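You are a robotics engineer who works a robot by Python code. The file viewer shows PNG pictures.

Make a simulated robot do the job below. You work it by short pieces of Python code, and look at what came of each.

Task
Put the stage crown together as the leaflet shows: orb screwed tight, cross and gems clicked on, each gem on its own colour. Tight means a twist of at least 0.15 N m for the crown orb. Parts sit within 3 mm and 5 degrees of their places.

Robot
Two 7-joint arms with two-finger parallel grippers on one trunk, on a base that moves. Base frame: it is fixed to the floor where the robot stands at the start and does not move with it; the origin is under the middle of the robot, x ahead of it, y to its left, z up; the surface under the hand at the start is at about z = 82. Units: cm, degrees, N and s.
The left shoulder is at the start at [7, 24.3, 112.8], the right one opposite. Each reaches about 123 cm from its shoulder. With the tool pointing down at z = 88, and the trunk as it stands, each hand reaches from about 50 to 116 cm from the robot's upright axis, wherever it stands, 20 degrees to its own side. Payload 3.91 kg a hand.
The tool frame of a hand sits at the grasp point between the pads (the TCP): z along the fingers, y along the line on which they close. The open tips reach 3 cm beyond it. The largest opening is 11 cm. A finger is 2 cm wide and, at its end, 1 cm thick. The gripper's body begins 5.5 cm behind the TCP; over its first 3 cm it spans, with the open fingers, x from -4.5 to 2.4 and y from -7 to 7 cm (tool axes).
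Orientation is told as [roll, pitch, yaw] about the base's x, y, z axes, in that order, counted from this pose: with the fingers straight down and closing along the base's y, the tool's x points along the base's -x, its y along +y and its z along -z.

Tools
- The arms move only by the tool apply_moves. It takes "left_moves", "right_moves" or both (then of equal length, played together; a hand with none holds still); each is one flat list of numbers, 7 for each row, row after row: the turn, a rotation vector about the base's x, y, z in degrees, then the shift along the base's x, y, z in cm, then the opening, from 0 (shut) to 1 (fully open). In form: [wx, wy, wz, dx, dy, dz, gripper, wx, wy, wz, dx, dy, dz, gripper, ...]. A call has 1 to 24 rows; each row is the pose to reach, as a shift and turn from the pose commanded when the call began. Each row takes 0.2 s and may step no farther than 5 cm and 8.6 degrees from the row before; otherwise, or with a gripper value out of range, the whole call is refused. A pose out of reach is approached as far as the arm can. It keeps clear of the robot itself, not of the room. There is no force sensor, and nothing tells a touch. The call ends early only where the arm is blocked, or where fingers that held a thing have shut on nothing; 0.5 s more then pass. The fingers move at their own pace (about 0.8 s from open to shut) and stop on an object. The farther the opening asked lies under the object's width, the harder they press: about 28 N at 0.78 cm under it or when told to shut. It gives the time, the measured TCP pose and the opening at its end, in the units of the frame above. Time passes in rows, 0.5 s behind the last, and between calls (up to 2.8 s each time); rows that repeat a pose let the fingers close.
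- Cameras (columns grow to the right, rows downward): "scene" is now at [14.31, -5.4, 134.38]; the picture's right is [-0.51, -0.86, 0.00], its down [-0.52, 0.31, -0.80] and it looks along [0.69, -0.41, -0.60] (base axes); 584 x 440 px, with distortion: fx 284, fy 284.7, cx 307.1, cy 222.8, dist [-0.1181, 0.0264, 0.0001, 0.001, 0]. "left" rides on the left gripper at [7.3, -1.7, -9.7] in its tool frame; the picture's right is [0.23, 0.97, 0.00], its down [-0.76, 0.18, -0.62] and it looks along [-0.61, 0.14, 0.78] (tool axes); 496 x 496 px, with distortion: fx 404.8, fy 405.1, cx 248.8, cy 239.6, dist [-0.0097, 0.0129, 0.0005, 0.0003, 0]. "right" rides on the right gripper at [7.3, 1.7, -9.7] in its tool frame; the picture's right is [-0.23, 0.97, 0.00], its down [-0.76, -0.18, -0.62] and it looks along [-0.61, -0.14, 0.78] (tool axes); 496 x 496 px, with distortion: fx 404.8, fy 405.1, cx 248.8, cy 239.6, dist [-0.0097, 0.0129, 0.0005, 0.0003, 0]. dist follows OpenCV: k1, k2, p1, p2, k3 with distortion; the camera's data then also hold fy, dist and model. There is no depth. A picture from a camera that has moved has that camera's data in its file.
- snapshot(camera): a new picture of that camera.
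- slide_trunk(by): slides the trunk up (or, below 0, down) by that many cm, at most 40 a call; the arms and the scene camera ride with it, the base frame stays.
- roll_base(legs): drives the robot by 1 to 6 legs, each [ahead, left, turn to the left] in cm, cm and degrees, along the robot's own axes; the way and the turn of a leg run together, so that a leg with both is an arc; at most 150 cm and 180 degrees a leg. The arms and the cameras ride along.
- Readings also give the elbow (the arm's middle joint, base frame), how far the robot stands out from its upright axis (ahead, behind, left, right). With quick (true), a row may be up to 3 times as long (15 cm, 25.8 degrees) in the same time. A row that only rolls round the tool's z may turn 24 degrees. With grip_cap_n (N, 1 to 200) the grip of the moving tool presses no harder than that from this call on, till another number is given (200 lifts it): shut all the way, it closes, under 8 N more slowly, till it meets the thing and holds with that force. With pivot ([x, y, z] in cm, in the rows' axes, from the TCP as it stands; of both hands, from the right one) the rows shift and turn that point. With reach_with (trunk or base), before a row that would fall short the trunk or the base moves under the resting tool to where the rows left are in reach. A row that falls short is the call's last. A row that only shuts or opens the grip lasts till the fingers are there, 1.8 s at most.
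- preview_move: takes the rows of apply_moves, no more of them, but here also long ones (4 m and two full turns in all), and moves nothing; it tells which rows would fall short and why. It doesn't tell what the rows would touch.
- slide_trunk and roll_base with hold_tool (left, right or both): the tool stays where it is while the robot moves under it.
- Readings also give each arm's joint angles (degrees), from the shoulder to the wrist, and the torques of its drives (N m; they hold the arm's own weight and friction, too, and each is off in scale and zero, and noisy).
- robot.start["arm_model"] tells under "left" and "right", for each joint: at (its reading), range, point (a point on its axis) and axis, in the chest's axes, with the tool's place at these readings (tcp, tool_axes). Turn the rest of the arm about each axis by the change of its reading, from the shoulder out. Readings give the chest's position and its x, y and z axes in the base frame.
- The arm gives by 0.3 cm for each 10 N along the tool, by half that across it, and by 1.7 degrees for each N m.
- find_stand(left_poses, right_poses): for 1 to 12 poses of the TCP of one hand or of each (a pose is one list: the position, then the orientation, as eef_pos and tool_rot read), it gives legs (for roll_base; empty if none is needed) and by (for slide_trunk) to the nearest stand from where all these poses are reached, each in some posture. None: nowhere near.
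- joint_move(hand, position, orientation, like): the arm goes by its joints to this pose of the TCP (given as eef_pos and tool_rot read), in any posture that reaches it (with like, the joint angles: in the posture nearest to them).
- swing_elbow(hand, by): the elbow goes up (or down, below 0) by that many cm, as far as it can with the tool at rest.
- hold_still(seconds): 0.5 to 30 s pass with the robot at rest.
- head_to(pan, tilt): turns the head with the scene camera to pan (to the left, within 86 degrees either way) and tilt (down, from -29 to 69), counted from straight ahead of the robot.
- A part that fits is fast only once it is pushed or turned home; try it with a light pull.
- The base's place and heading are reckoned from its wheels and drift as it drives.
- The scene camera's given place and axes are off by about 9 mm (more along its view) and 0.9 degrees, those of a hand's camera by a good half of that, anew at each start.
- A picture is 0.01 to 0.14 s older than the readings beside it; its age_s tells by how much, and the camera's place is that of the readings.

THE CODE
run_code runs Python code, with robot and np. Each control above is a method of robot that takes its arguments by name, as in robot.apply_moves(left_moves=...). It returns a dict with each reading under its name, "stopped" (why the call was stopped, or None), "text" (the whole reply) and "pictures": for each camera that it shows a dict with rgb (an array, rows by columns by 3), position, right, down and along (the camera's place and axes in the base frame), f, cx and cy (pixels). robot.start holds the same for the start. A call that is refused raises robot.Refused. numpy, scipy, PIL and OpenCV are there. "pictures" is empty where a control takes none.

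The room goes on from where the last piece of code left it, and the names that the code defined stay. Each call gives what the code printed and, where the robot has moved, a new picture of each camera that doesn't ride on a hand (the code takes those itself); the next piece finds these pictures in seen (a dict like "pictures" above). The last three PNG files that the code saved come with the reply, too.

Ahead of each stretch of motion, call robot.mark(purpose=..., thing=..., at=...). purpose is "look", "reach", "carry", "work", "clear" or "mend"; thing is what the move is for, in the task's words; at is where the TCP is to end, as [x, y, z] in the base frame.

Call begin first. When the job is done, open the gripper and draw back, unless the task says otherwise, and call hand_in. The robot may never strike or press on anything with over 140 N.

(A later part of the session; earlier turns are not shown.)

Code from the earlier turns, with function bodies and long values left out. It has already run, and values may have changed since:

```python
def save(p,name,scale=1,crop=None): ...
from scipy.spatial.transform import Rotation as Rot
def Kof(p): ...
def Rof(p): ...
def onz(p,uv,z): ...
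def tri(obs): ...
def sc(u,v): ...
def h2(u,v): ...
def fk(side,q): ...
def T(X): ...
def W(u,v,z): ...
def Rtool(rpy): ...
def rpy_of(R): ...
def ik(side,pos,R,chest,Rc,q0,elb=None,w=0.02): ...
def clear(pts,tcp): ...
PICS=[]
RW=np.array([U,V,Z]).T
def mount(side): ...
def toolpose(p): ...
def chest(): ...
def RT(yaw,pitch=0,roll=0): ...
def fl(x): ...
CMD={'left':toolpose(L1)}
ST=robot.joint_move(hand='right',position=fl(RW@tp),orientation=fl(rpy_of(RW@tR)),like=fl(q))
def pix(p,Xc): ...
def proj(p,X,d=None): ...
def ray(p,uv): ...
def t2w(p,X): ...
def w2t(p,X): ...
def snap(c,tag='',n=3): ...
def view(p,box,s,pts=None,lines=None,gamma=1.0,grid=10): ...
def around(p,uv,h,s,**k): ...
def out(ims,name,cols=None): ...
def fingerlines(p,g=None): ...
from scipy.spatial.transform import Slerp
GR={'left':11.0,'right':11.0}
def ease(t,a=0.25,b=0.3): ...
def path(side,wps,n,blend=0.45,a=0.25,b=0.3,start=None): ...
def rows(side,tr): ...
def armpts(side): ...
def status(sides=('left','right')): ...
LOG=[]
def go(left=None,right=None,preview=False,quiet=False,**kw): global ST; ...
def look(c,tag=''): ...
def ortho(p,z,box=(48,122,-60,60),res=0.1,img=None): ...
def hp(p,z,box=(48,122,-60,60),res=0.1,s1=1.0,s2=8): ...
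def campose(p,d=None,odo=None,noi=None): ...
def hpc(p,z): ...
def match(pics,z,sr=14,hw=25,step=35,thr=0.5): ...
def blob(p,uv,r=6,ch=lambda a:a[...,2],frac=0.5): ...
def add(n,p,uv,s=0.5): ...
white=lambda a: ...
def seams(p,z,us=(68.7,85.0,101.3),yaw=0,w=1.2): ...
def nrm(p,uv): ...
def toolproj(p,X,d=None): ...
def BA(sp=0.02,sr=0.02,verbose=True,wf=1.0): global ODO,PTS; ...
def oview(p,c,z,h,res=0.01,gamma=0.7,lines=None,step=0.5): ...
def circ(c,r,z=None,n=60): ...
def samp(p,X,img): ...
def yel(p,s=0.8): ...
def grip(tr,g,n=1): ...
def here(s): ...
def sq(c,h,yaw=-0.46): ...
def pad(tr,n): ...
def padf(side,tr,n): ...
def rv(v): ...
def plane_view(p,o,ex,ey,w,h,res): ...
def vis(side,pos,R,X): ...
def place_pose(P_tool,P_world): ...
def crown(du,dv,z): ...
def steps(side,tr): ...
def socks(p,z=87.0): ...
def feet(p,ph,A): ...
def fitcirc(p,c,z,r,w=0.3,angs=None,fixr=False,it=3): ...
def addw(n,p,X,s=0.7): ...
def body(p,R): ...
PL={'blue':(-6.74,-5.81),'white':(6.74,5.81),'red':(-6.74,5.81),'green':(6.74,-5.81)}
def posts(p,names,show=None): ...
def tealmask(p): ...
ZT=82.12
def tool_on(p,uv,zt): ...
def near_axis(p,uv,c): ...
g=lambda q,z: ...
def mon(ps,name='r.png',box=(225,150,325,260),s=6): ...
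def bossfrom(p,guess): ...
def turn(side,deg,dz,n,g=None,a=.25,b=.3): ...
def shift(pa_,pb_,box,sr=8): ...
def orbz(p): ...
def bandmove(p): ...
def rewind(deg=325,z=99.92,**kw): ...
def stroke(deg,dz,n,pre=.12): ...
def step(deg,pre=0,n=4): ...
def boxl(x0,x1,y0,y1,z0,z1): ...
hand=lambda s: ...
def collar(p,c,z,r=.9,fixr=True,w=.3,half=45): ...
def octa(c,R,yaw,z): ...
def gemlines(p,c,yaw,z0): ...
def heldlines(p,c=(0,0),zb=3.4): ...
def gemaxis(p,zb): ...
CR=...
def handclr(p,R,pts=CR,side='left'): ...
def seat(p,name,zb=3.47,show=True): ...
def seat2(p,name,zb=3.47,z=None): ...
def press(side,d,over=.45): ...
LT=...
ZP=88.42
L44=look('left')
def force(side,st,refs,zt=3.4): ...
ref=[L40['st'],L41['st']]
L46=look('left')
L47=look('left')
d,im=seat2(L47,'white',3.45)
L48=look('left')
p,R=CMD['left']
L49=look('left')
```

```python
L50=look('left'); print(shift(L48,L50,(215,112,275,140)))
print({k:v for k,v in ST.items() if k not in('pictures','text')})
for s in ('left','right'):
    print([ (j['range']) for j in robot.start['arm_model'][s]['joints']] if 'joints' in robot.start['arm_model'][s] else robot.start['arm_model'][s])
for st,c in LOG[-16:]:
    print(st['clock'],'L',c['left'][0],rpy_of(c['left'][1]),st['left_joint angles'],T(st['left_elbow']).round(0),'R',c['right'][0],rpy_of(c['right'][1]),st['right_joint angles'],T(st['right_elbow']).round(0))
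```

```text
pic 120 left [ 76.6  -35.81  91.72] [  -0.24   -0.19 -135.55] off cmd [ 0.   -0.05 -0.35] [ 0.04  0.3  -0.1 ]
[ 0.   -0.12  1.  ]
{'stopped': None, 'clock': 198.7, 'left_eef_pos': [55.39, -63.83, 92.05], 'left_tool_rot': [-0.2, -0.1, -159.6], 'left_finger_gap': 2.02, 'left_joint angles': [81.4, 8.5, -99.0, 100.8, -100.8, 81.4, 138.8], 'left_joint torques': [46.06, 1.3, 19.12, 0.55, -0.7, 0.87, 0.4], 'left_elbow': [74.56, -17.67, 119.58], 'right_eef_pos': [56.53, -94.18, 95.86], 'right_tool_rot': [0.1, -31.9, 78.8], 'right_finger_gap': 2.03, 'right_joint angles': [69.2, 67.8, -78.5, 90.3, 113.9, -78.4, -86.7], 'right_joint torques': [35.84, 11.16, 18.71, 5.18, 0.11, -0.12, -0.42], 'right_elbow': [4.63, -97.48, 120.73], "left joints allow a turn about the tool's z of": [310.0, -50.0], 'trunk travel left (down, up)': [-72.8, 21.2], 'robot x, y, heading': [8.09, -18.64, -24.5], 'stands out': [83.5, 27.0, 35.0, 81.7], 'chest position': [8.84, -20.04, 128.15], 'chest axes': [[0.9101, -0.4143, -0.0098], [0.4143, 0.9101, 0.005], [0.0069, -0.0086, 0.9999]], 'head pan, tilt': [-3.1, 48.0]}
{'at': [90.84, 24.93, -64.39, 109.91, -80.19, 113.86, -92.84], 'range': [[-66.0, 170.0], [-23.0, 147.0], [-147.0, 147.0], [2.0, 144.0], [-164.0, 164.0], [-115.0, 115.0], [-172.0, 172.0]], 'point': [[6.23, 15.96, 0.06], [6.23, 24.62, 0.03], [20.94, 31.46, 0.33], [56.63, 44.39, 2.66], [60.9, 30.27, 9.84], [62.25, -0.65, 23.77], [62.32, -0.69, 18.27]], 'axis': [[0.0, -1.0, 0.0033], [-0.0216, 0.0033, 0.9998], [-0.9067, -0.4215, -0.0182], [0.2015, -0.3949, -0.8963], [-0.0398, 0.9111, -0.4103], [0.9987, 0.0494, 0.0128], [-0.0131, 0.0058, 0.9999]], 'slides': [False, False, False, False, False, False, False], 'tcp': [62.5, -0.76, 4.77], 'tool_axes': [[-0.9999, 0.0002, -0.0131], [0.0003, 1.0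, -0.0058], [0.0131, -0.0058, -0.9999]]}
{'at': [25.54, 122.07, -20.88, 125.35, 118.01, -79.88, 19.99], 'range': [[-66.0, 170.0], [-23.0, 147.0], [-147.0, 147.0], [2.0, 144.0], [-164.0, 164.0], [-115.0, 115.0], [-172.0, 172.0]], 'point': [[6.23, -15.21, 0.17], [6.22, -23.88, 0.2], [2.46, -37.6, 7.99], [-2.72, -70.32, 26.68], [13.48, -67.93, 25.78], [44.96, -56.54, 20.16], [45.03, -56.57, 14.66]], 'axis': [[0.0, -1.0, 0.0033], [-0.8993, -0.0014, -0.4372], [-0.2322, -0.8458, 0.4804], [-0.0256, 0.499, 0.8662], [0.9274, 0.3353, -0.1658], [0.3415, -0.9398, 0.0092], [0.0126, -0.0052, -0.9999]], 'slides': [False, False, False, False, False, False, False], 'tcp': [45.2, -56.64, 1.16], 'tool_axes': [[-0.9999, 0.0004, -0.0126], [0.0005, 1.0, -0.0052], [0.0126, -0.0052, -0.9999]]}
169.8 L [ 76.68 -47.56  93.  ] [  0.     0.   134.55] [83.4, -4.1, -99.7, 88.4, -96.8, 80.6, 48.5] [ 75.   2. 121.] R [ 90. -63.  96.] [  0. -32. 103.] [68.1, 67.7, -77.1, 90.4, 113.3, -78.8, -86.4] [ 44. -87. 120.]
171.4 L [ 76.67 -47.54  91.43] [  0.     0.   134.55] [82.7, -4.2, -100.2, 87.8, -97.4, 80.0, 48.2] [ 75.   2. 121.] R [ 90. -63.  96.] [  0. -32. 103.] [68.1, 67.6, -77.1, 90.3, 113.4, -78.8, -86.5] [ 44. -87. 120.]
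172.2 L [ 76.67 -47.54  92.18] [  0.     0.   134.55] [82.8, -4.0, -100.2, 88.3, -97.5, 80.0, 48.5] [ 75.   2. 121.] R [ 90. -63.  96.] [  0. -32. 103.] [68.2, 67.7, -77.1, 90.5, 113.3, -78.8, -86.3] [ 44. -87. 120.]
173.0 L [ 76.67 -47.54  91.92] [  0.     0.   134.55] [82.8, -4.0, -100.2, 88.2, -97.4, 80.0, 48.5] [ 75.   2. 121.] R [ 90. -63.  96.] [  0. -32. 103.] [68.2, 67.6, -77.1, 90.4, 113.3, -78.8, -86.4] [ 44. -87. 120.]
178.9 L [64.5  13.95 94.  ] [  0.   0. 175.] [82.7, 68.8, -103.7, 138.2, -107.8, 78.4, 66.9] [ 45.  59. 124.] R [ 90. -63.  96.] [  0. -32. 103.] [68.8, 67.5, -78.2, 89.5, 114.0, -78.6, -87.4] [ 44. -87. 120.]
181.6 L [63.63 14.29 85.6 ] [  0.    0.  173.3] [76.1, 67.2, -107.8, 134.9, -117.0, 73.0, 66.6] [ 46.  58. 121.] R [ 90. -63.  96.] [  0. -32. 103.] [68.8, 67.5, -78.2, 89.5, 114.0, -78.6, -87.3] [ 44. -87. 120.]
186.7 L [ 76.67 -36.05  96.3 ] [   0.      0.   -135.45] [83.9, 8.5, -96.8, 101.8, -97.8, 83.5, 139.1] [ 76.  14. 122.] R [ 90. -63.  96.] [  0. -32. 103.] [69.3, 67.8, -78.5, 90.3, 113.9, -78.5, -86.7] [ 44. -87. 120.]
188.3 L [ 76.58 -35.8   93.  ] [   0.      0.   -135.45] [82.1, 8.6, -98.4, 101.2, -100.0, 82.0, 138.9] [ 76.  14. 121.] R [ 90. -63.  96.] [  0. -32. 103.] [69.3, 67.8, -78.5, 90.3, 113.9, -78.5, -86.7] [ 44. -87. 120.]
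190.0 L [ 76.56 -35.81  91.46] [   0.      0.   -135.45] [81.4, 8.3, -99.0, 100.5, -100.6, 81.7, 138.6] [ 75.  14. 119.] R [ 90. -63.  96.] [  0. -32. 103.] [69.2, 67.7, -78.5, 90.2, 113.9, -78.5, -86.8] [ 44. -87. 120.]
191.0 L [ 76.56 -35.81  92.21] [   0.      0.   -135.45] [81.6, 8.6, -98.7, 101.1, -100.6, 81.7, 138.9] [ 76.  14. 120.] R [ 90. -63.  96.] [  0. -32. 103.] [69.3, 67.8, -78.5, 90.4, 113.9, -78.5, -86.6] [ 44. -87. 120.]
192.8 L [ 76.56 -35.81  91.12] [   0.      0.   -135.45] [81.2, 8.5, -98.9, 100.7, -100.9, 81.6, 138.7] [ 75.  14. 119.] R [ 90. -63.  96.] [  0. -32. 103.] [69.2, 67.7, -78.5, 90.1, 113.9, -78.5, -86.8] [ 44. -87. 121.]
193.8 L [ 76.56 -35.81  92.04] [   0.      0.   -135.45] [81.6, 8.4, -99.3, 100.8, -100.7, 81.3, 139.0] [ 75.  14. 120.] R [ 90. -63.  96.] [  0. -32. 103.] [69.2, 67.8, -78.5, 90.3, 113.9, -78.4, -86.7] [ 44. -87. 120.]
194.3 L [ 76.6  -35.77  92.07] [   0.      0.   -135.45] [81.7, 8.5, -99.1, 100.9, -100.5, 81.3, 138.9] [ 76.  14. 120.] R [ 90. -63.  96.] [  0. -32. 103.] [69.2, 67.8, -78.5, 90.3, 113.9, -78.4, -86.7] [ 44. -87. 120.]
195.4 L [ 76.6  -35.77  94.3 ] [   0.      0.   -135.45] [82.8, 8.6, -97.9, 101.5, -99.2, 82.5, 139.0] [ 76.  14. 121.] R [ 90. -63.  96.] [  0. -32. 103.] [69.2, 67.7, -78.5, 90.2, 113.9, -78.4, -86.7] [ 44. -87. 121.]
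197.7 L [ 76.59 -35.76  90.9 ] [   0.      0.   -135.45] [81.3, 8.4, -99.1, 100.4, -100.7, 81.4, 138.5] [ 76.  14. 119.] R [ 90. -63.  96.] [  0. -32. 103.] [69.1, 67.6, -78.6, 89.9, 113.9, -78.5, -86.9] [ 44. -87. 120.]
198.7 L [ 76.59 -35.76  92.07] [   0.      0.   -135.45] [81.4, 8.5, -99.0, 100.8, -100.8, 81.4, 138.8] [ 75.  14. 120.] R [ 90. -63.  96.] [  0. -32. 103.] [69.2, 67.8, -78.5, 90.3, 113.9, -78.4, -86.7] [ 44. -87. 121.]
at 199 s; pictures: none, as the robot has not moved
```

```python
ims=[]
for p in (PICS if isinstance(PICS,list) else PICS.values()):
    try:
        X=np.array([111,16.3,83.5]); uv=np.array(proj(p,X)).ravel()
        o,d=ray(p,uv)
        if 10<uv[0]<p['rgb'].shape[1]-10 and 10<uv[1]<p['rgb'].shape[0]-10 and (X-o)@d>0.999*np.linalg.norm(X-o):
            print(p.get('i'),p.get('cam',p.get('c')),o.round(0),uv.round(0))
    except Exception as e: print('e',e)
c_,Rc=chest(); print(c_)
q0=np.array(ST['left_joint angles'])
for yaw in (0,45,90,135):
  for z in (94,85.6):
    for elb in (116,122,128):
        q,e,pts=ik('left',[111,16.3,z],RT(yaw),c_,Rc,q0,elb=elb)
        print(yaw,z,elb,q.round(0),round(e,2),pts[3].round(0),pts[5].round(0),clear(pts,np.array([111,16.3,z])).round(0) if False else '', handclr(np.array([111,16.3,z]),RT(yaw),LT))
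```

```text
0 left [ 72. -17. 141.] [384. 238.]
2 scene [ 30. -15. 148.] [207. 177.]
4 left [ 72. -17. 141.] [384. 238.]
5 scene [ 30. -15. 147.] [207. 176.]
8 scene [ 30. -14. 148.] [208. 176.]
11 scene [ 30. -15. 147.] [207. 176.]
13 scene [ 30. -15. 148.] [207. 176.]
19 right [ 80. -75. 109.] [164. 384.]
20 scene [ 30. -15. 148.] [206. 177.]
22 right [ 80. -75. 109.] [164. 384.]
24 right [ 80. -75. 109.] [164. 384.]
26 right [ 80. -75. 109.] [164. 384.]
29 right [ 80. -75. 109.] [164. 383.]
33 right [ 80. -75. 109.] [165. 384.]
35 right [ 80. -75. 109.] [165. 384.]
37 right [ 80. -75. 109.] [165. 384.]
92 right [ 91. -74. 100.] [136. 323.]
94 right [ 91. -74. 100.] [137. 323.]
96 right [ 91. -74. 100.] [136. 323.]
98 right [ 91. -74. 100.] [137. 323.]
99 right [ 91. -74. 100.] [136. 322.]
100 scene [ 30. -15. 148.] [206. 178.]
102 right [ 91. -74. 100.] [137. 323.]
105 right [ 91. -74. 100.] [137. 323.]
107 right [ 91. -74. 100.] [137. 323.]
109 right [ 91. -74. 100.] [136. 323.]
111 right [ 91. -74. 100.] [136. 322.]
113 right [ 91. -74. 100.] [135. 322.]
115 right [ 91. -74. 100.] [136. 323.]
[  8.84 -20.04 128.15]
0 94 116 [ 106.   58. -145.   58.  -43.   65.  170.] 7.68 [ 71.  28. 134.] [115.  22. 112.]  8.4
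0 94 122 [ 106.   58. -145.   58.  -43.   65.  170.] 7.68 [ 71.  28. 134.] [115.  22. 112.]  8.4
0 94 128 [ 106.   58. -145.   58.  -43.   65.  170.] 7.68 [ 71.  28. 134.] [115.  22. 112.]  8.4
0 85.6 116 [  98.   56. -145.   55.  -39.   59.  170.] 6.58 [ 72.  26. 130.] [114.  21. 103.]  7.0
0 85.6 122 [  98.   56. -145.   55.  -39.   59.  170.] 6.58 [ 72.  26. 130.] [114.  21. 103.]  7.0
0 85.6 128 [  98.   56. -145.   55.  -39.   59.  170.] 6.58 [ 72.  26. 130.] [114.  21. 103.]  7.0
45 94 116 [  56.   66.  -57.   71. -103.   87. -109.] 0.0 [ 64.  35. 116.] [111.  16. 113.]  11.7
45 94 122 [  74.   68.  -83.   71.  -93.   80. -108.] 0.0 [ 65.  35. 122.] [111.  16. 113.]  11.7
45 94 128 [  92.   67. -111.   71.  -82.   72. -109.] 0.0 [ 67.  34. 128.] [111.  16. 113.]  11.7
45 85.6 116 [  60.   65.  -71.   67.  -98.   77. -110.] 0.0 [ 65.  33. 116.] [111.  16. 105.]  10.3
45 85.6 122 [  77.   66.  -98.   67.  -87.   69. -110.] 0.0 [ 67.  33. 122.] [111.  16. 105.]  10.3
45 85.6 128 [  94.   63. -125.   67.  -74.   61. -111.] 0.0 [ 69.  31. 128.] [111.  16. 105.]  10.3
90 94 116 [  56.   66.  -57.   71. -103.   87.  -64.] 0.0 [ 64.  35. 116.] [111.  16. 113.]  12.3
90 94 122 [ 74.  68. -83.  71. -93.  80. -63.] 0.0 [ 65.  35. 122.] [111.  16. 113.]  12.3
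90 94 128 [  92.   67. -111.   71.  -82.   72.  -64.] 0.0 [ 67.  34. 128.] [111.  16. 113.]  12.3
90 85.6 116 [ 60.  65. -70.  67. -98.  77. -65.] 0.0 [ 65.  33. 116.] [111.  16. 105.]  10.9
90 85.6 122 [ 77.  66. -98.  67. -87.  69. -65.] 0.0 [ 67.  33. 122.] [111.  16. 105.]  10.9
90 85.6 128 [  94.   63. -126.   67.  -74.   61.  -66.] 0.0 [ 69.  31. 128.] [111.  16. 105.]  10.9
135 94 116 [  56.   66.  -57.   71. -103.   87.  -19.] 0.0 [ 64.  35. 116.] [111.  16. 113.]  10.9
135 94 122 [ 73.  68. -83.  71. -93.  80. -18.] 0.0 [ 65.  35. 122.] [111.  16. 113.]  10.9
135 94 128 [  92.   67. -111.   71.  -82.   72.  -19.] 0.0 [ 67.  34. 128.] [111.  16. 113.]  10.9
135 85.6 116 [ 60.  65. -70.  67. -98.  77. -20.] 0.0 [ 65.  33. 116.] [111.  16. 105.]  9.5
135 85.6 122 [ 77.  66. -98.  67. -87.  69. -20.] 0.0 [ 67.  33. 122.] [111.  16. 105.]  9.5
135 85.6 128 [  94.   63. -126.   67.  -74.   61.  -21.] 0.0 [ 69.  31. 128.] [111.  16. 105.]  9.5
at 199 s; pictures: none, as the robot has not moved
```

```python
def arm(side,pos,R,elb,q0=None):
    c_,Rc=chest(); q0=np.array(ST[side+'_joint angles']) if q0 is None else q0
    q,e,pts=ik(side,RW@np.array(pos,float),RW@R,c_,Rc,q0,elb=elb)
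    return q,e,pts@RW,clear(pts,RW@np.array(pos,float))
q0=np.array([82,68,-100,100,-100,80,0.])
for pos in ([80,10,112],[90,28,108],[100,28,104],[108,22,98],[111,16.3,94],[111,16.3,85.6]):
    for elb in (116,122,128):
        q,e,pts,cl=arm('left',pos,RT(90),elb,q0)
        print(pos,elb,q.round(0),round(e,2),pts[3].round(0),pts[4].round(0),pts[5].round(0),cl.round(0), handclr(np.array(pos),RT(90),LT))
p=PICS[4]; uv=np.array(proj(p,np.array([111,16.3,83.5]))).ravel()
out([view(p,(0,0,496,496),2,gamma=.7,pts=[uv]),view(p,(350,210,420,270),12,gamma=.7,pts=[uv])],'l.png',2)
```

```text
[80, 10, 112] 116 [ 66.  53. -58. 121. -96. 108. -26.] 0.0 [ 56.  51. 116.] [ 66.  39. 121.] [ 80.  10. 131.] [40. 28. 19.  7.] 6.7
[80, 10, 112] 122 [ 77.  56. -71. 121. -92. 100. -26.] 0.0 [ 55.  53. 122.] [ 66.  40. 125.] [ 80.  10. 131.] [44. 30. 19.  7.] 6.7
[80, 10, 112] 128 [ 89.  58. -85. 121. -89.  93. -26.] 0.0 [ 55.  53. 128.] [ 65.  41. 129.] [ 80.  10. 131.] [46. 33. 19.  7.] 6.7
[90, 28, 108] 116 [  61.   61.  -53.  104. -101.  103.  -52.] 0.0 [ 50.  55. 116.] [ 64.  48. 119.] [ 90.  28. 127.] [46. 34. 16.  5.] 8.6
[90, 28, 108] 122 [ 74.  64. -71. 104. -96.  96. -51.] 0.0 [ 49.  57. 122.] [ 64.  49. 123.] [ 90.  28. 127.] [49. 37. 16.  5.] 8.6
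[90, 28, 108] 128 [ 90.  65. -91. 104. -90.  89. -50.] 0.0 [ 49.  57. 128.] [ 64.  50. 128.] [ 90.  28. 127.] [51. 39. 16.  5.] 8.6
[100, 28, 104] 116 [  67.   53.  -62.   89. -104.   99.  -58.] 0.0 [ 56.  51. 116.] [ 71.  46. 118.] [100.  28. 123.] [40. 28. 14.  7.] 8.9
[100, 28, 104] 122 [ 78.  55. -78.  89. -97.  92. -57.] 0.0 [ 56.  52. 122.] [ 72.  46. 122.] [100.  28. 123.] [43. 30. 14.  7.] 8.9
[100, 28, 104] 128 [ 90.  56. -96.  89. -90.  84. -57.] 0.0 [ 56.  52. 128.] [ 72.  47. 126.] [100.  28. 123.] [45. 32. 14.  7.] 8.9
[108, 22, 98] 116 [  72.   43.  -71.   75. -104.   92.  -60.] 0.0 [ 63.  44. 116.] [ 79.  39. 116.] [108.  22. 117.] [31. 18.  9.  9.] 10.3
[108, 22, 98] 122 [ 81.  44. -88.  75. -95.  85. -59.] 0.0 [ 64.  45. 122.] [ 79.  40. 120.] [108.  22. 117.] [33. 20. 10.  9.] 10.3
[108, 22, 98] 128 [  91.   44. -104.   75.  -86.   77.  -59.] 0.0 [ 65.  44. 128.] [ 80.  39. 125.] [108.  22. 117.] [35. 22. 11.  9.] 10.3
[111, 16.3, 94] 116 [  74.   37.  -77.   69. -103.   87.  -59.] 0.0 [ 67.  39. 116.] [ 82.  34. 115.] [111.  16. 113.] [25. 12.  5. 11.] 12.3
[111, 16.3, 94] 122 [ 82.  38. -94.  69. -93.  80. -58.] 0.0 [ 68.  40. 122.] [ 83.  34. 119.] [111.  16. 113.] [27. 14.  7. 11.] 12.3
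[111, 16.3, 94] 128 [  91.   36. -110.   69.  -82.   72.  -58.] 0.0 [ 69.  38. 128.] [ 84.  33. 123.] [111.  16. 113.] [29. 16.  8. 11.] 12.3
[111, 16.3, 85.6] 116 [ 75.  36. -89.  65. -98.  77. -59.] 0.0 [ 67.  38. 116.] [ 83.  33. 112.] [111.  16. 105.] [24. 10.  3.  9.] 10.9
[111, 16.3, 85.6] 122 [  84.   35. -106.   65.  -86.   69.  -59.] 0.0 [ 69.  37. 122.] [ 84.  33. 117.] [111.  16. 105.] [25. 11.  4.  9.] 10.9
[111, 16.3, 85.6] 128 [  92.   31. -124.   65.  -73.   61.  -61.] 0.0 [ 71.  35. 128.] [ 85.  31. 121.] [111.  16. 105.] [25. 12.  5.  9.] 10.9
at 199 s; pictures: l.png
```

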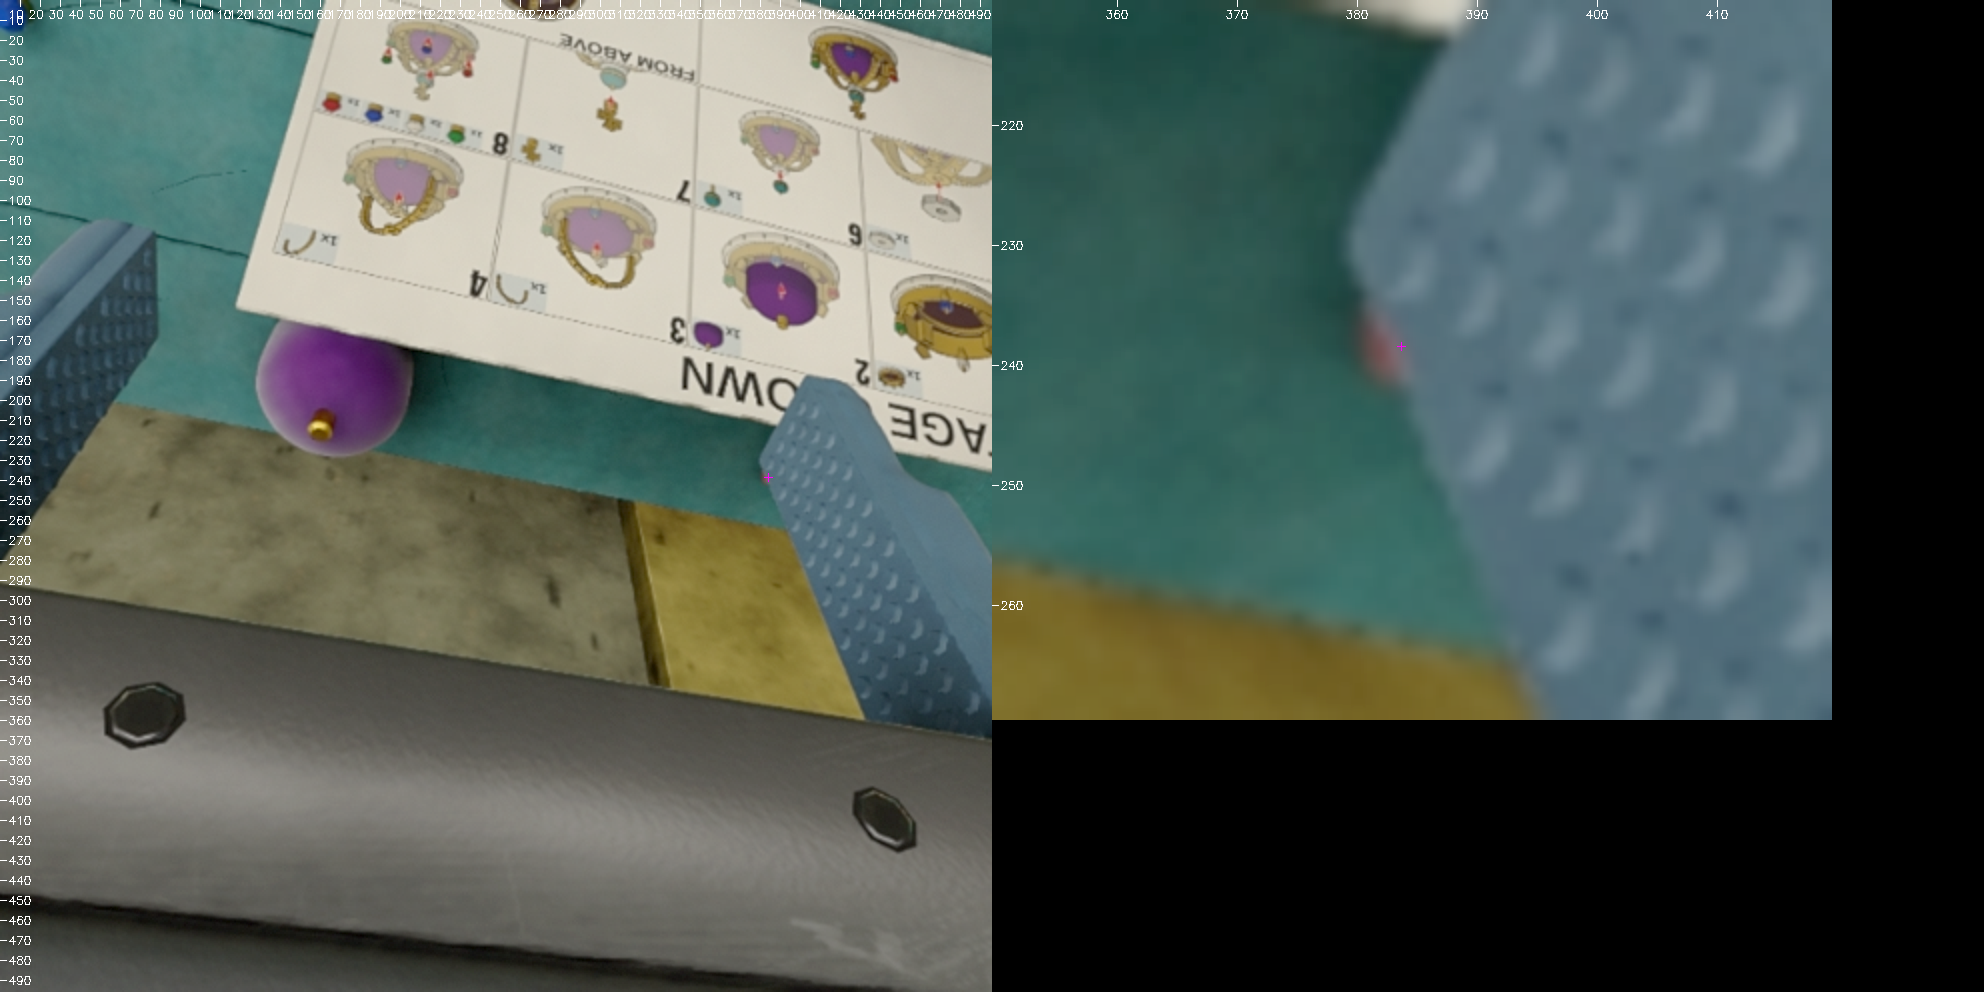

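```python
p=PICS[4]
for uv in ((130,207),(250,235),(390,263)): print('table back edge',onz(p,uv,ZT))
p,R=CMD['left']
robot.mark(purpose='clear',thing='white gem',at=fl(W(p[0],p[1],91.87)))
pn=np.array([p[0],p[1],91.87])
go(left=[(pn,R,0),(pn,R,3.5)])
L51=look('left'); print(shift(L48,L51,(215,112,275,140)),shift(L48,L51,(225,150,265,225)))
tl=path('left',[([76.6,-35.8,104],RT(224.55),3.5),([82,-27,118],RT(195),4),([108,11,114],RT(110),5),([111,16.3,94],RT(90),5)],24,a=.12,b=.2)
tr=path('right',[([66,-62,101],RT(60,-5),0),([63.15,-47.5,96.3],RT(44.55),0)],20); tr=padf('right',tr,24)
print(steps('left',tl),steps('right',tr))
for a,b in zip(tl,tr): print(a[0].round(1),rpy_of(a[1]).round(0),handclr(a[0],a[1]),handclr(a[0],a[1],LT),'|',b[0].round(1),handclr(b[0],b[1],CR,'right'),arm('right',b[0],b[1],120)[0].round(0))
go(left=tl,right=tr,preview=True)
out([view(L48,(190,100,300,240),6,gamma=.7),view(L51,(190,100,300,240),6,gamma=.7)],'l.png',2)
```

```text
table back edge [115.46 -29.04  82.12]
table back edge [116.76  -7.18  82.12]
table back edge [117.31  20.9   82.12]
t 199.4 stopped None trunk [-72.8, 21.2]
left cmd [ 76.59 -35.76  91.87] [   0.      0.   -135.45] read [ 76.63 -35.82  91.93] [  -0.2   -0.2 -135.5] gap 3.49
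   q [81.4, 8.5, -98.9, 100.7, -100.7, 81.5, 138.7] tau [42.65, 1.52, 16.29, 0.13, -0.61, 0.62, 0.3] elbow [ 75.  14. 120.] clr [11.  7.  8.  5.]
pic 121 left [ 76.61 -35.86  91.99] [  -0.2    -0.21 -135.47] off cmd [ 0.02 -0.1   0.12] [ 0.    0.29 -0.02]
[-0.62 -0.62  0.99] [-0.62  0.    0.98]
(np.float64(5.290232192635807), np.float64(9.138416441507001)) (np.float64(3.0593497753385908), np.float64(5.918599108770079))
[ 76.6 -35.8  93. ] [   0.    0. -135.] 2.4 3.9 | [ 90. -63.  96.] 23.2 [ 69.  67. -79.  89. 114. -79. -88.]
[ 76.6 -35.8  96.1] [   0.    0. -135.] 3.2 5.1 | [ 90. -63.  96.] 23.2 [ 69.  67. -79.  89. 114. -79. -88.]
[ 76.7 -35.6 101.2] [   0.    0. -135.] 3.9 7.2 | [ 90. -63.  96.] 23.2 [ 69.  67. -79.  89. 114. -79. -88.]
[ 77.5 -34.3 106. ] [   0.    0. -140.] 8.2 8.7 | [ 90. -63.  96.] 23.2 [ 69.  67. -79.  89. 114. -79. -88.]
[ 78.8 -32.2 109.7] [   0.    0. -147.] 10.5 10.4 | [ 89.7 -63.   96.1] 23.0 [ 69.  67. -79.  89. 114. -78. -87.]
[ 80.2 -29.9 113.2] [   0.    0. -155.] 13.4 9.8 | [ 89.  -63.   96.2] 22.5 [ 68.  68. -78.  91. 113. -78. -85.]
[ 82.2 -26.8 116. ] [   0.    0. -162.] 17.3 8.5 | [ 87.8 -62.9  96.5] 21.7 [ 67.  70. -76.  94. 111. -77. -81.]
[ 84.3 -23.7 117.2] [   0.    0. -171.] 20.7 7.4 | [ 86.1 -62.8  96.8] 20.6 [ 64.  71. -73.  97. 108. -77. -76.]
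[ 86.4 -20.5 117.3] [   0.    0. -180.] 23.9 6.5 | [ 83.9 -62.7  97.3] 19.4 [ 61.  73. -69. 101. 105. -76. -70.]
[ 88.9 -17.  116.9] [  0.   0. 173.] 27.6 5.4 | [ 81.5 -62.6  97.8] 17.9 [ 56.  76. -64. 106. 101. -76. -63.]
[ 91.3 -13.4 116.6] [  0.   0. 165.] 31.5 5.0 | [ 79.1 -62.5  98.3] 16.5 [ 50.  78. -57. 110.  98. -77. -56.]
[ 93.7  -9.8 116.2] [  0.   0. 157.] 35.6 4.6 | [ 76.7 -62.4  98.8] 15.3 [ 42.  79. -50. 114.  94. -77. -49.]
[ 96.2  -6.3 115.8] [  0.   0. 149.] 39.8 4.9 | [ 74.3 -62.3  99.3] 14.5 [ 33.  81. -40. 118.  91. -79. -42.]
[ 98.6  -2.7 115.4] [  0.   0. 141.] 44.0 6.0 | [ 71.9 -62.2  99.8] 13.9 [ 22.  81. -28. 122.  88. -80. -36.]
[101.    0.8 115.1] [  0.   0. 133.] 47.7 7.6 | [ 69.8 -61.8 100.1] 13.2 [ 13.  82. -20. 126.  85. -82. -28.]
[103.4   4.3 114.7] [  0.   0. 125.] 51.4 9.5 | [ 68.1 -60.9 100.1] 12.3 [ 10.  82. -17. 129.  81. -84. -21.]
[105.4   7.3 113.7] [  0.   0. 116.] 54.6 11.0 | [ 66.1 -58.9  99.9] 11.0 [ 11.  82. -19. 132.  80. -85. -13.]
[107.4  10.2 111.4] [  0.   0. 108.] 57.6 12.5 | [ 64.9 -56.2  99.1] 9.0 [ 23.  82. -33. 135.  78. -85.  -6.]
[109.   12.7 107. ] [  0.   0. 103.] 60.0 11.9 | [ 64.3 -53.5  98.3] 7.0 [ 37.  80. -49. 136.  76. -86.   2.]
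[109.8  14.1 102.3] [ 0.  0. 98.] 60.7 11.9 | [ 63.9 -51.3  97.5] 5.5 [ 47.  79. -60. 137.  75. -86.   8.]
[110.3  15.1  98.7] [ 0.  0. 95.] 60.8 12.2 | [ 63.6 -49.7  97. ] 4.4 [ 53.  77. -68. 138.  74. -86.  12.]
[110.7  15.8  96.1] [ 0.  0. 92.] 60.9 12.3 | [ 63.3 -48.4  96.6] 3.7 [ 57.  76. -72. 138.  74. -86.  16.]
[110.9  16.2  94.5] [ 0.  0. 90.] 61.1 12.3 | [ 63.2 -47.7  96.4] 3.2 [ 59.  75. -75. 139.  73. -86.  18.]
[111.   16.3  94. ] [ 0.  0. 90.] 61.1 12.3 | [ 63.2 -47.5  96.3] 3.1 [ 59.  75. -75. 139.  73. -86.  18.]
every row is in reach
at 199 s; pictures: scene, l.png
```

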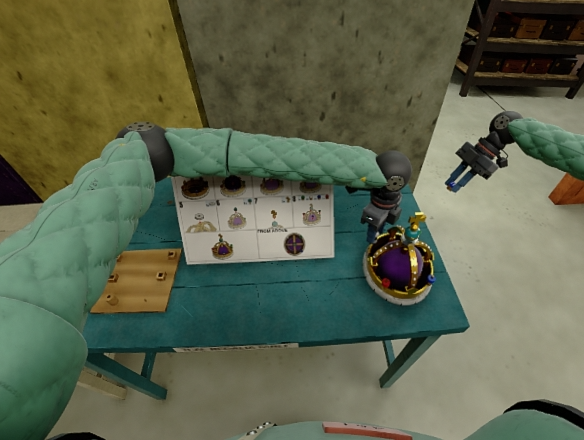

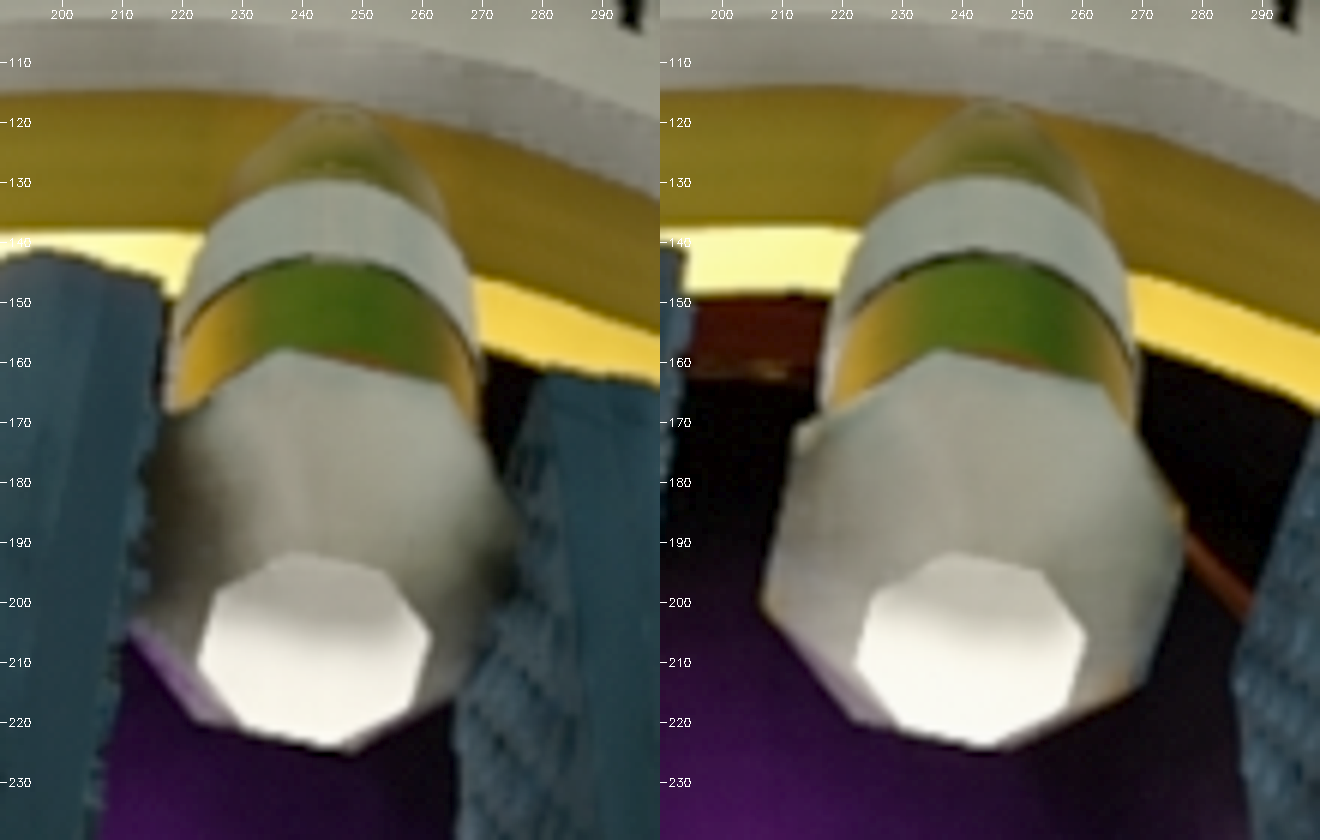

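```python
S9=snap('scene')
def hray(p,uv):
    o,d=ray(p,uv); return o[:2],d[:2]/np.linalg.norm(d[:2])
for a,b in (((313,255),(165,0)),((330,340),(200,120))):
    o1,d1=hray(PICS[4],a);o2,d2=hray(S9,b)
    s=np.linalg.solve(np.c_[d1,-d2],o2-o1); print(o1+s[0]*d1,d1,d2)
out([view(S9,(0,0,584,440),1.7,gamma=.7),view(PICS[115],(0,0,496,496),2,gamma=.7,pts=[np.array(proj(PICS[115],np.array([111,16.3,83.5]))).ravel()])],'l.png',2)
```

```text
[189.8   40.81] [0.9  0.44] [0.94 0.33]
[179.23  36.08] [0.89 0.45] [0.95 0.33]
at 199 s; pictures: l.png
```

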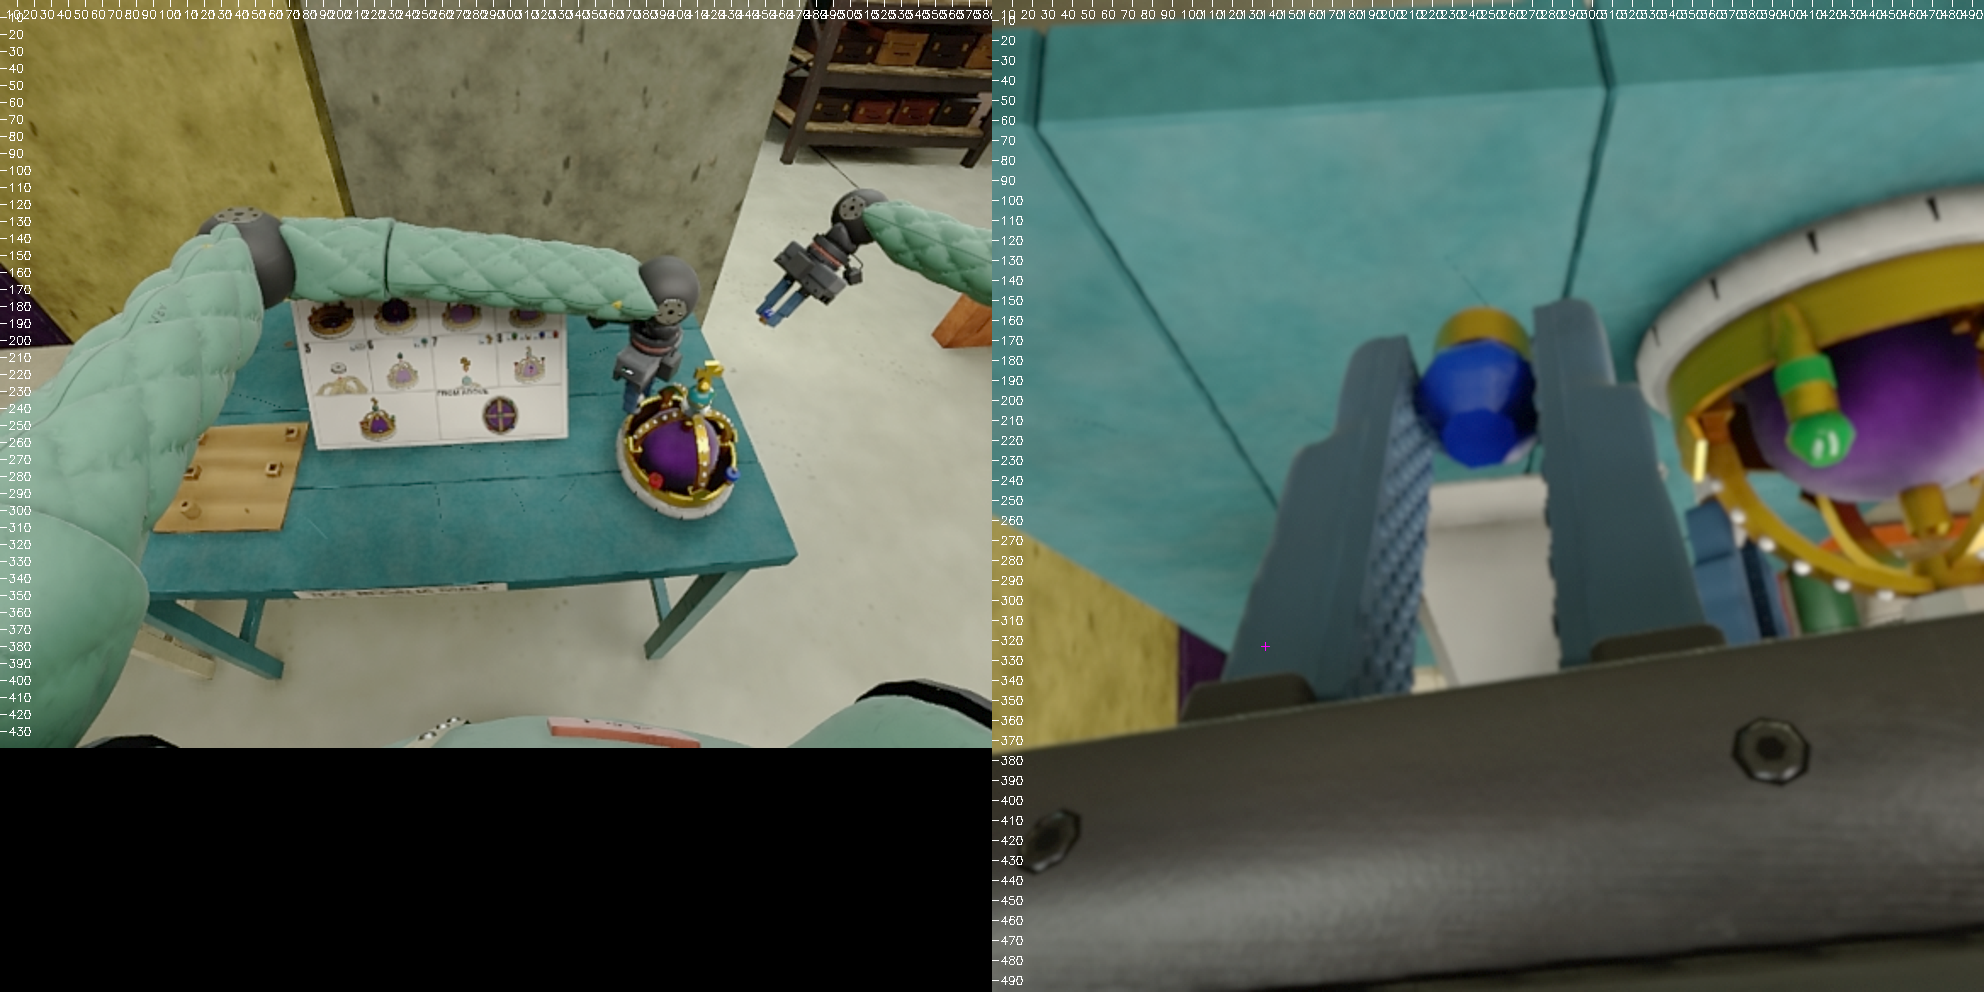

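```python
tl=path('left',[([76.6,-35.8,104],RT(224.55),3.5),([82,-27,118],RT(195),4),([108,11.5,113],RT(115),5),([111,16.3,95],RT(97),5)],24,a=.08,b=.14)
print(steps('left',tl),min(handclr(a[0],a[1],LT) for a in tl[3:]))
s=steps('left',tl)
if s[0]<4.98 and s[1]<8.55:
    robot.mark(purpose='reach',thing='red gem',at=fl(W(111,16.3,95)))
    go(left=tl,right=tr)
    L52=look('left'); R51=look('right')
    out([view(L52,(0,0,496,496),2,gamma=.7),view(R51,(0,0,496,496),2,gamma=.7)],'l.png',2)
```

```text
(np.float64(5.36646399384668), np.float64(8.427374429625871)) 4.3
at 199 s; pictures: none, as the robot has not moved
```

```python
def path2(side,wps,n,a=.15,b=.22,**kw):
    d=path(side,wps,400,a=0,b=0,**kw); st=kw.get('start') or (*CMD[side],GR[side]); d=[st]+d
    Ps=np.array([t[0] for t in d]); r=Rot.from_matrix([t[1] for t in d])
    ds=np.maximum(np.linalg.norm(np.diff(Ps,axis=0),axis=1)/5,np.degrees((r[1:]*r[:-1].inv()).magnitude())/8.6)+1e-9
    s=np.r_[0,np.cumsum(ds)]; ss=np.clip(ease(np.arange(1,n+1)/n,a,b)*s[-1],0,s[-1]); sl=Slerp(s,r); G=[t[2] for t in d]
    return [(np.array([np.interp(x,s,Ps[:,k]) for k in range(3)]),sl(x).as_matrix(),float(np.interp(x,s,G))) for x in ss]
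tl=path2('left',[([76.6,-35.8,104],RT(224.55),3.5),([82,-27,118],RT(198),4),([108,11.5,113.5],RT(120),5),([111,16.3,94.5],RT(95),5)],24,a=.14,b=.2)
s=steps('left',tl); print(s,min(handclr(a[0],a[1],LT) for a in tl[3:]))
if s[0]<4.98 and s[1]<8.55:
    robot.mark(purpose='reach',thing='red gem',at=fl(W(111,16.3,94.5)))
    go(left=tl,right=tr)
    L52=look('left'); R51=look('right')
    out([view(L52,(0,0,496,496),2,gamma=.7),view(R51,(0,0,496,496),2,gamma=.7)],'l.png',2)
```

```text
(np.float64(4.861178156145804), np.float64(8.361226459591371)) 4.5
t 204.7 stopped None trunk [-72.8, 21.2]
left cmd [111.   16.3  94.5] [ 0.  0. 95.] read [110.98  16.3   94.65] [-0.4 -0.  95.1] gap 4.91
   q [81.5, 38.4, -90.8, 70.9, -94.7, 81.4, -51.5] tau [47.09, 4.78, 14.63, -1.28, -0.6, 0.58, 0.19] elbow [ 67.  41. 122.] clr [28. 15.  7. 11.]
right cmd [ 63.15 -47.5   96.3 ] [ 0.    0.   44.55] read [ 63.25 -47.49  96.2 ] [-0.1 -0.2 44.8] gap 2.03
   q [67.9, 76.2, -84.5, 139.4, 73.9, -83.2, 18.6] tau [21.92, 6.73, 12.2, 6.79, -0.51, -0.06, -0.4] elbow [ 37. -90. 122.] clr [64. 60. 30. 23.]
pic 123 left [111.21  16.36  94.47] [-0.34 -0.04 95.15] off cmd [ 0.21  0.06 -0.03] [ 0.07 -0.33  0.15]
pic 124 right [ 63.2  -47.64  96.35] [ 0.06 -0.29 44.79] off cmd [ 0.05 -0.14  0.05] [ 0.25 -0.17  0.24]
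at 205 s; pictures: scene, l.png
```

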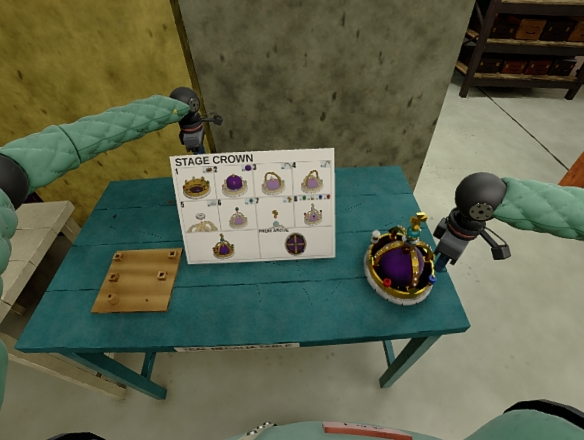

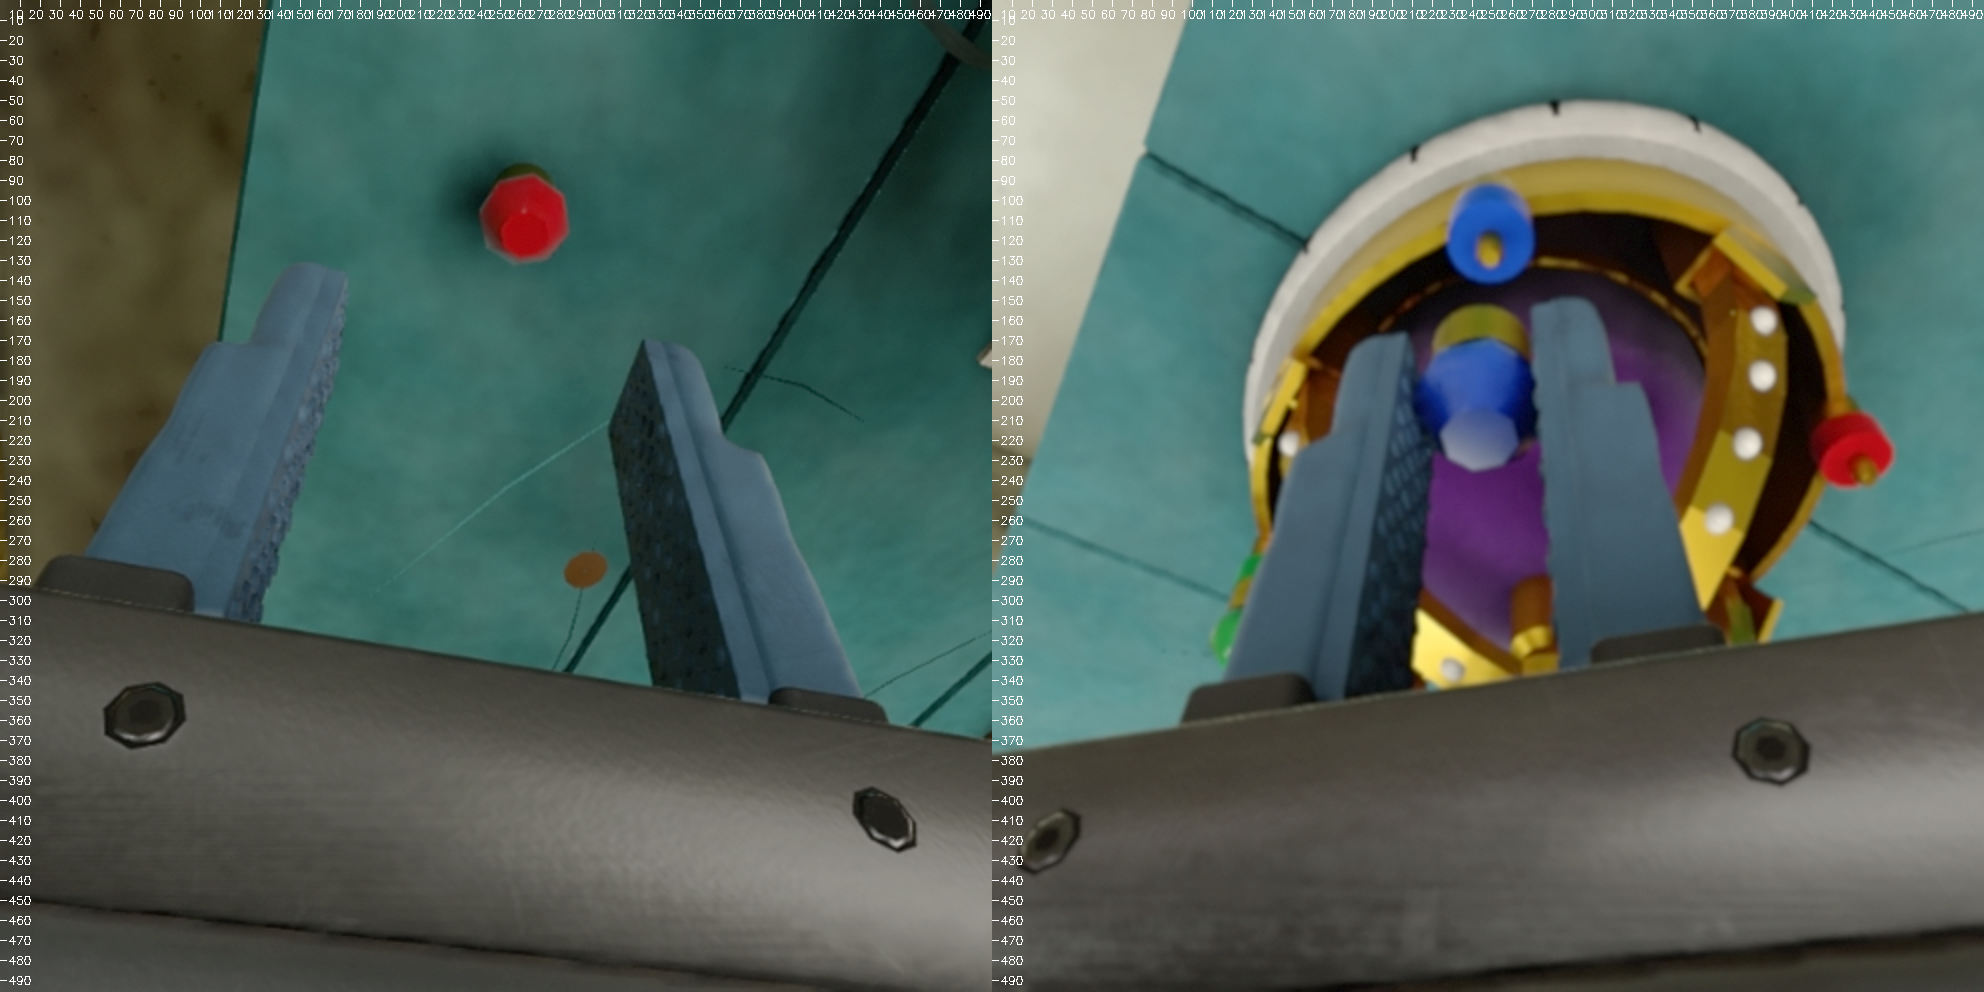

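```python
c=onz(L52,(262,109),84.0); print(c)
d=seat(R51,'blue',3.3,show=False)
cs,r,f=fitcirc(R51,crown(*PL['blue'],0),ZP,.95,.35); ax,f2=gemaxis(R51,3.3)
print('red post',fitcirc(R51,crown(*PL['red'],0),ZP,.95,.35), crown(*PL['red'],0),crown(*PL['blue'],0))
out([oview(L52,c,84.0,2,res=.004),view(R51,(190,80,310,245),7,gamma=.7,lines=[proj(R51,circ(cs,r)),toolproj(R51,circ(ax,.88))],pts=proj(R51,cs+[0,0,.85]))],'l.png',2)
```

```text
[110.34  16.51  84.  ]
seat [ 62.97 -47.61  88.42] 0.982 0.67 gem [0.14 0.01 3.3 ] 1.0 [ 63.11 -47.72  93.05] d [-0.14  0.11 -4.63]
red post (array([ 62.94, -36.04,  88.42]), np.float64(0.8984692401439539), np.float64(0.5925925925925926)) [ 63.21 -35.86   0.  ] [ 63.11 -47.48   0.  ]
at 205 s; pictures: l.png
```

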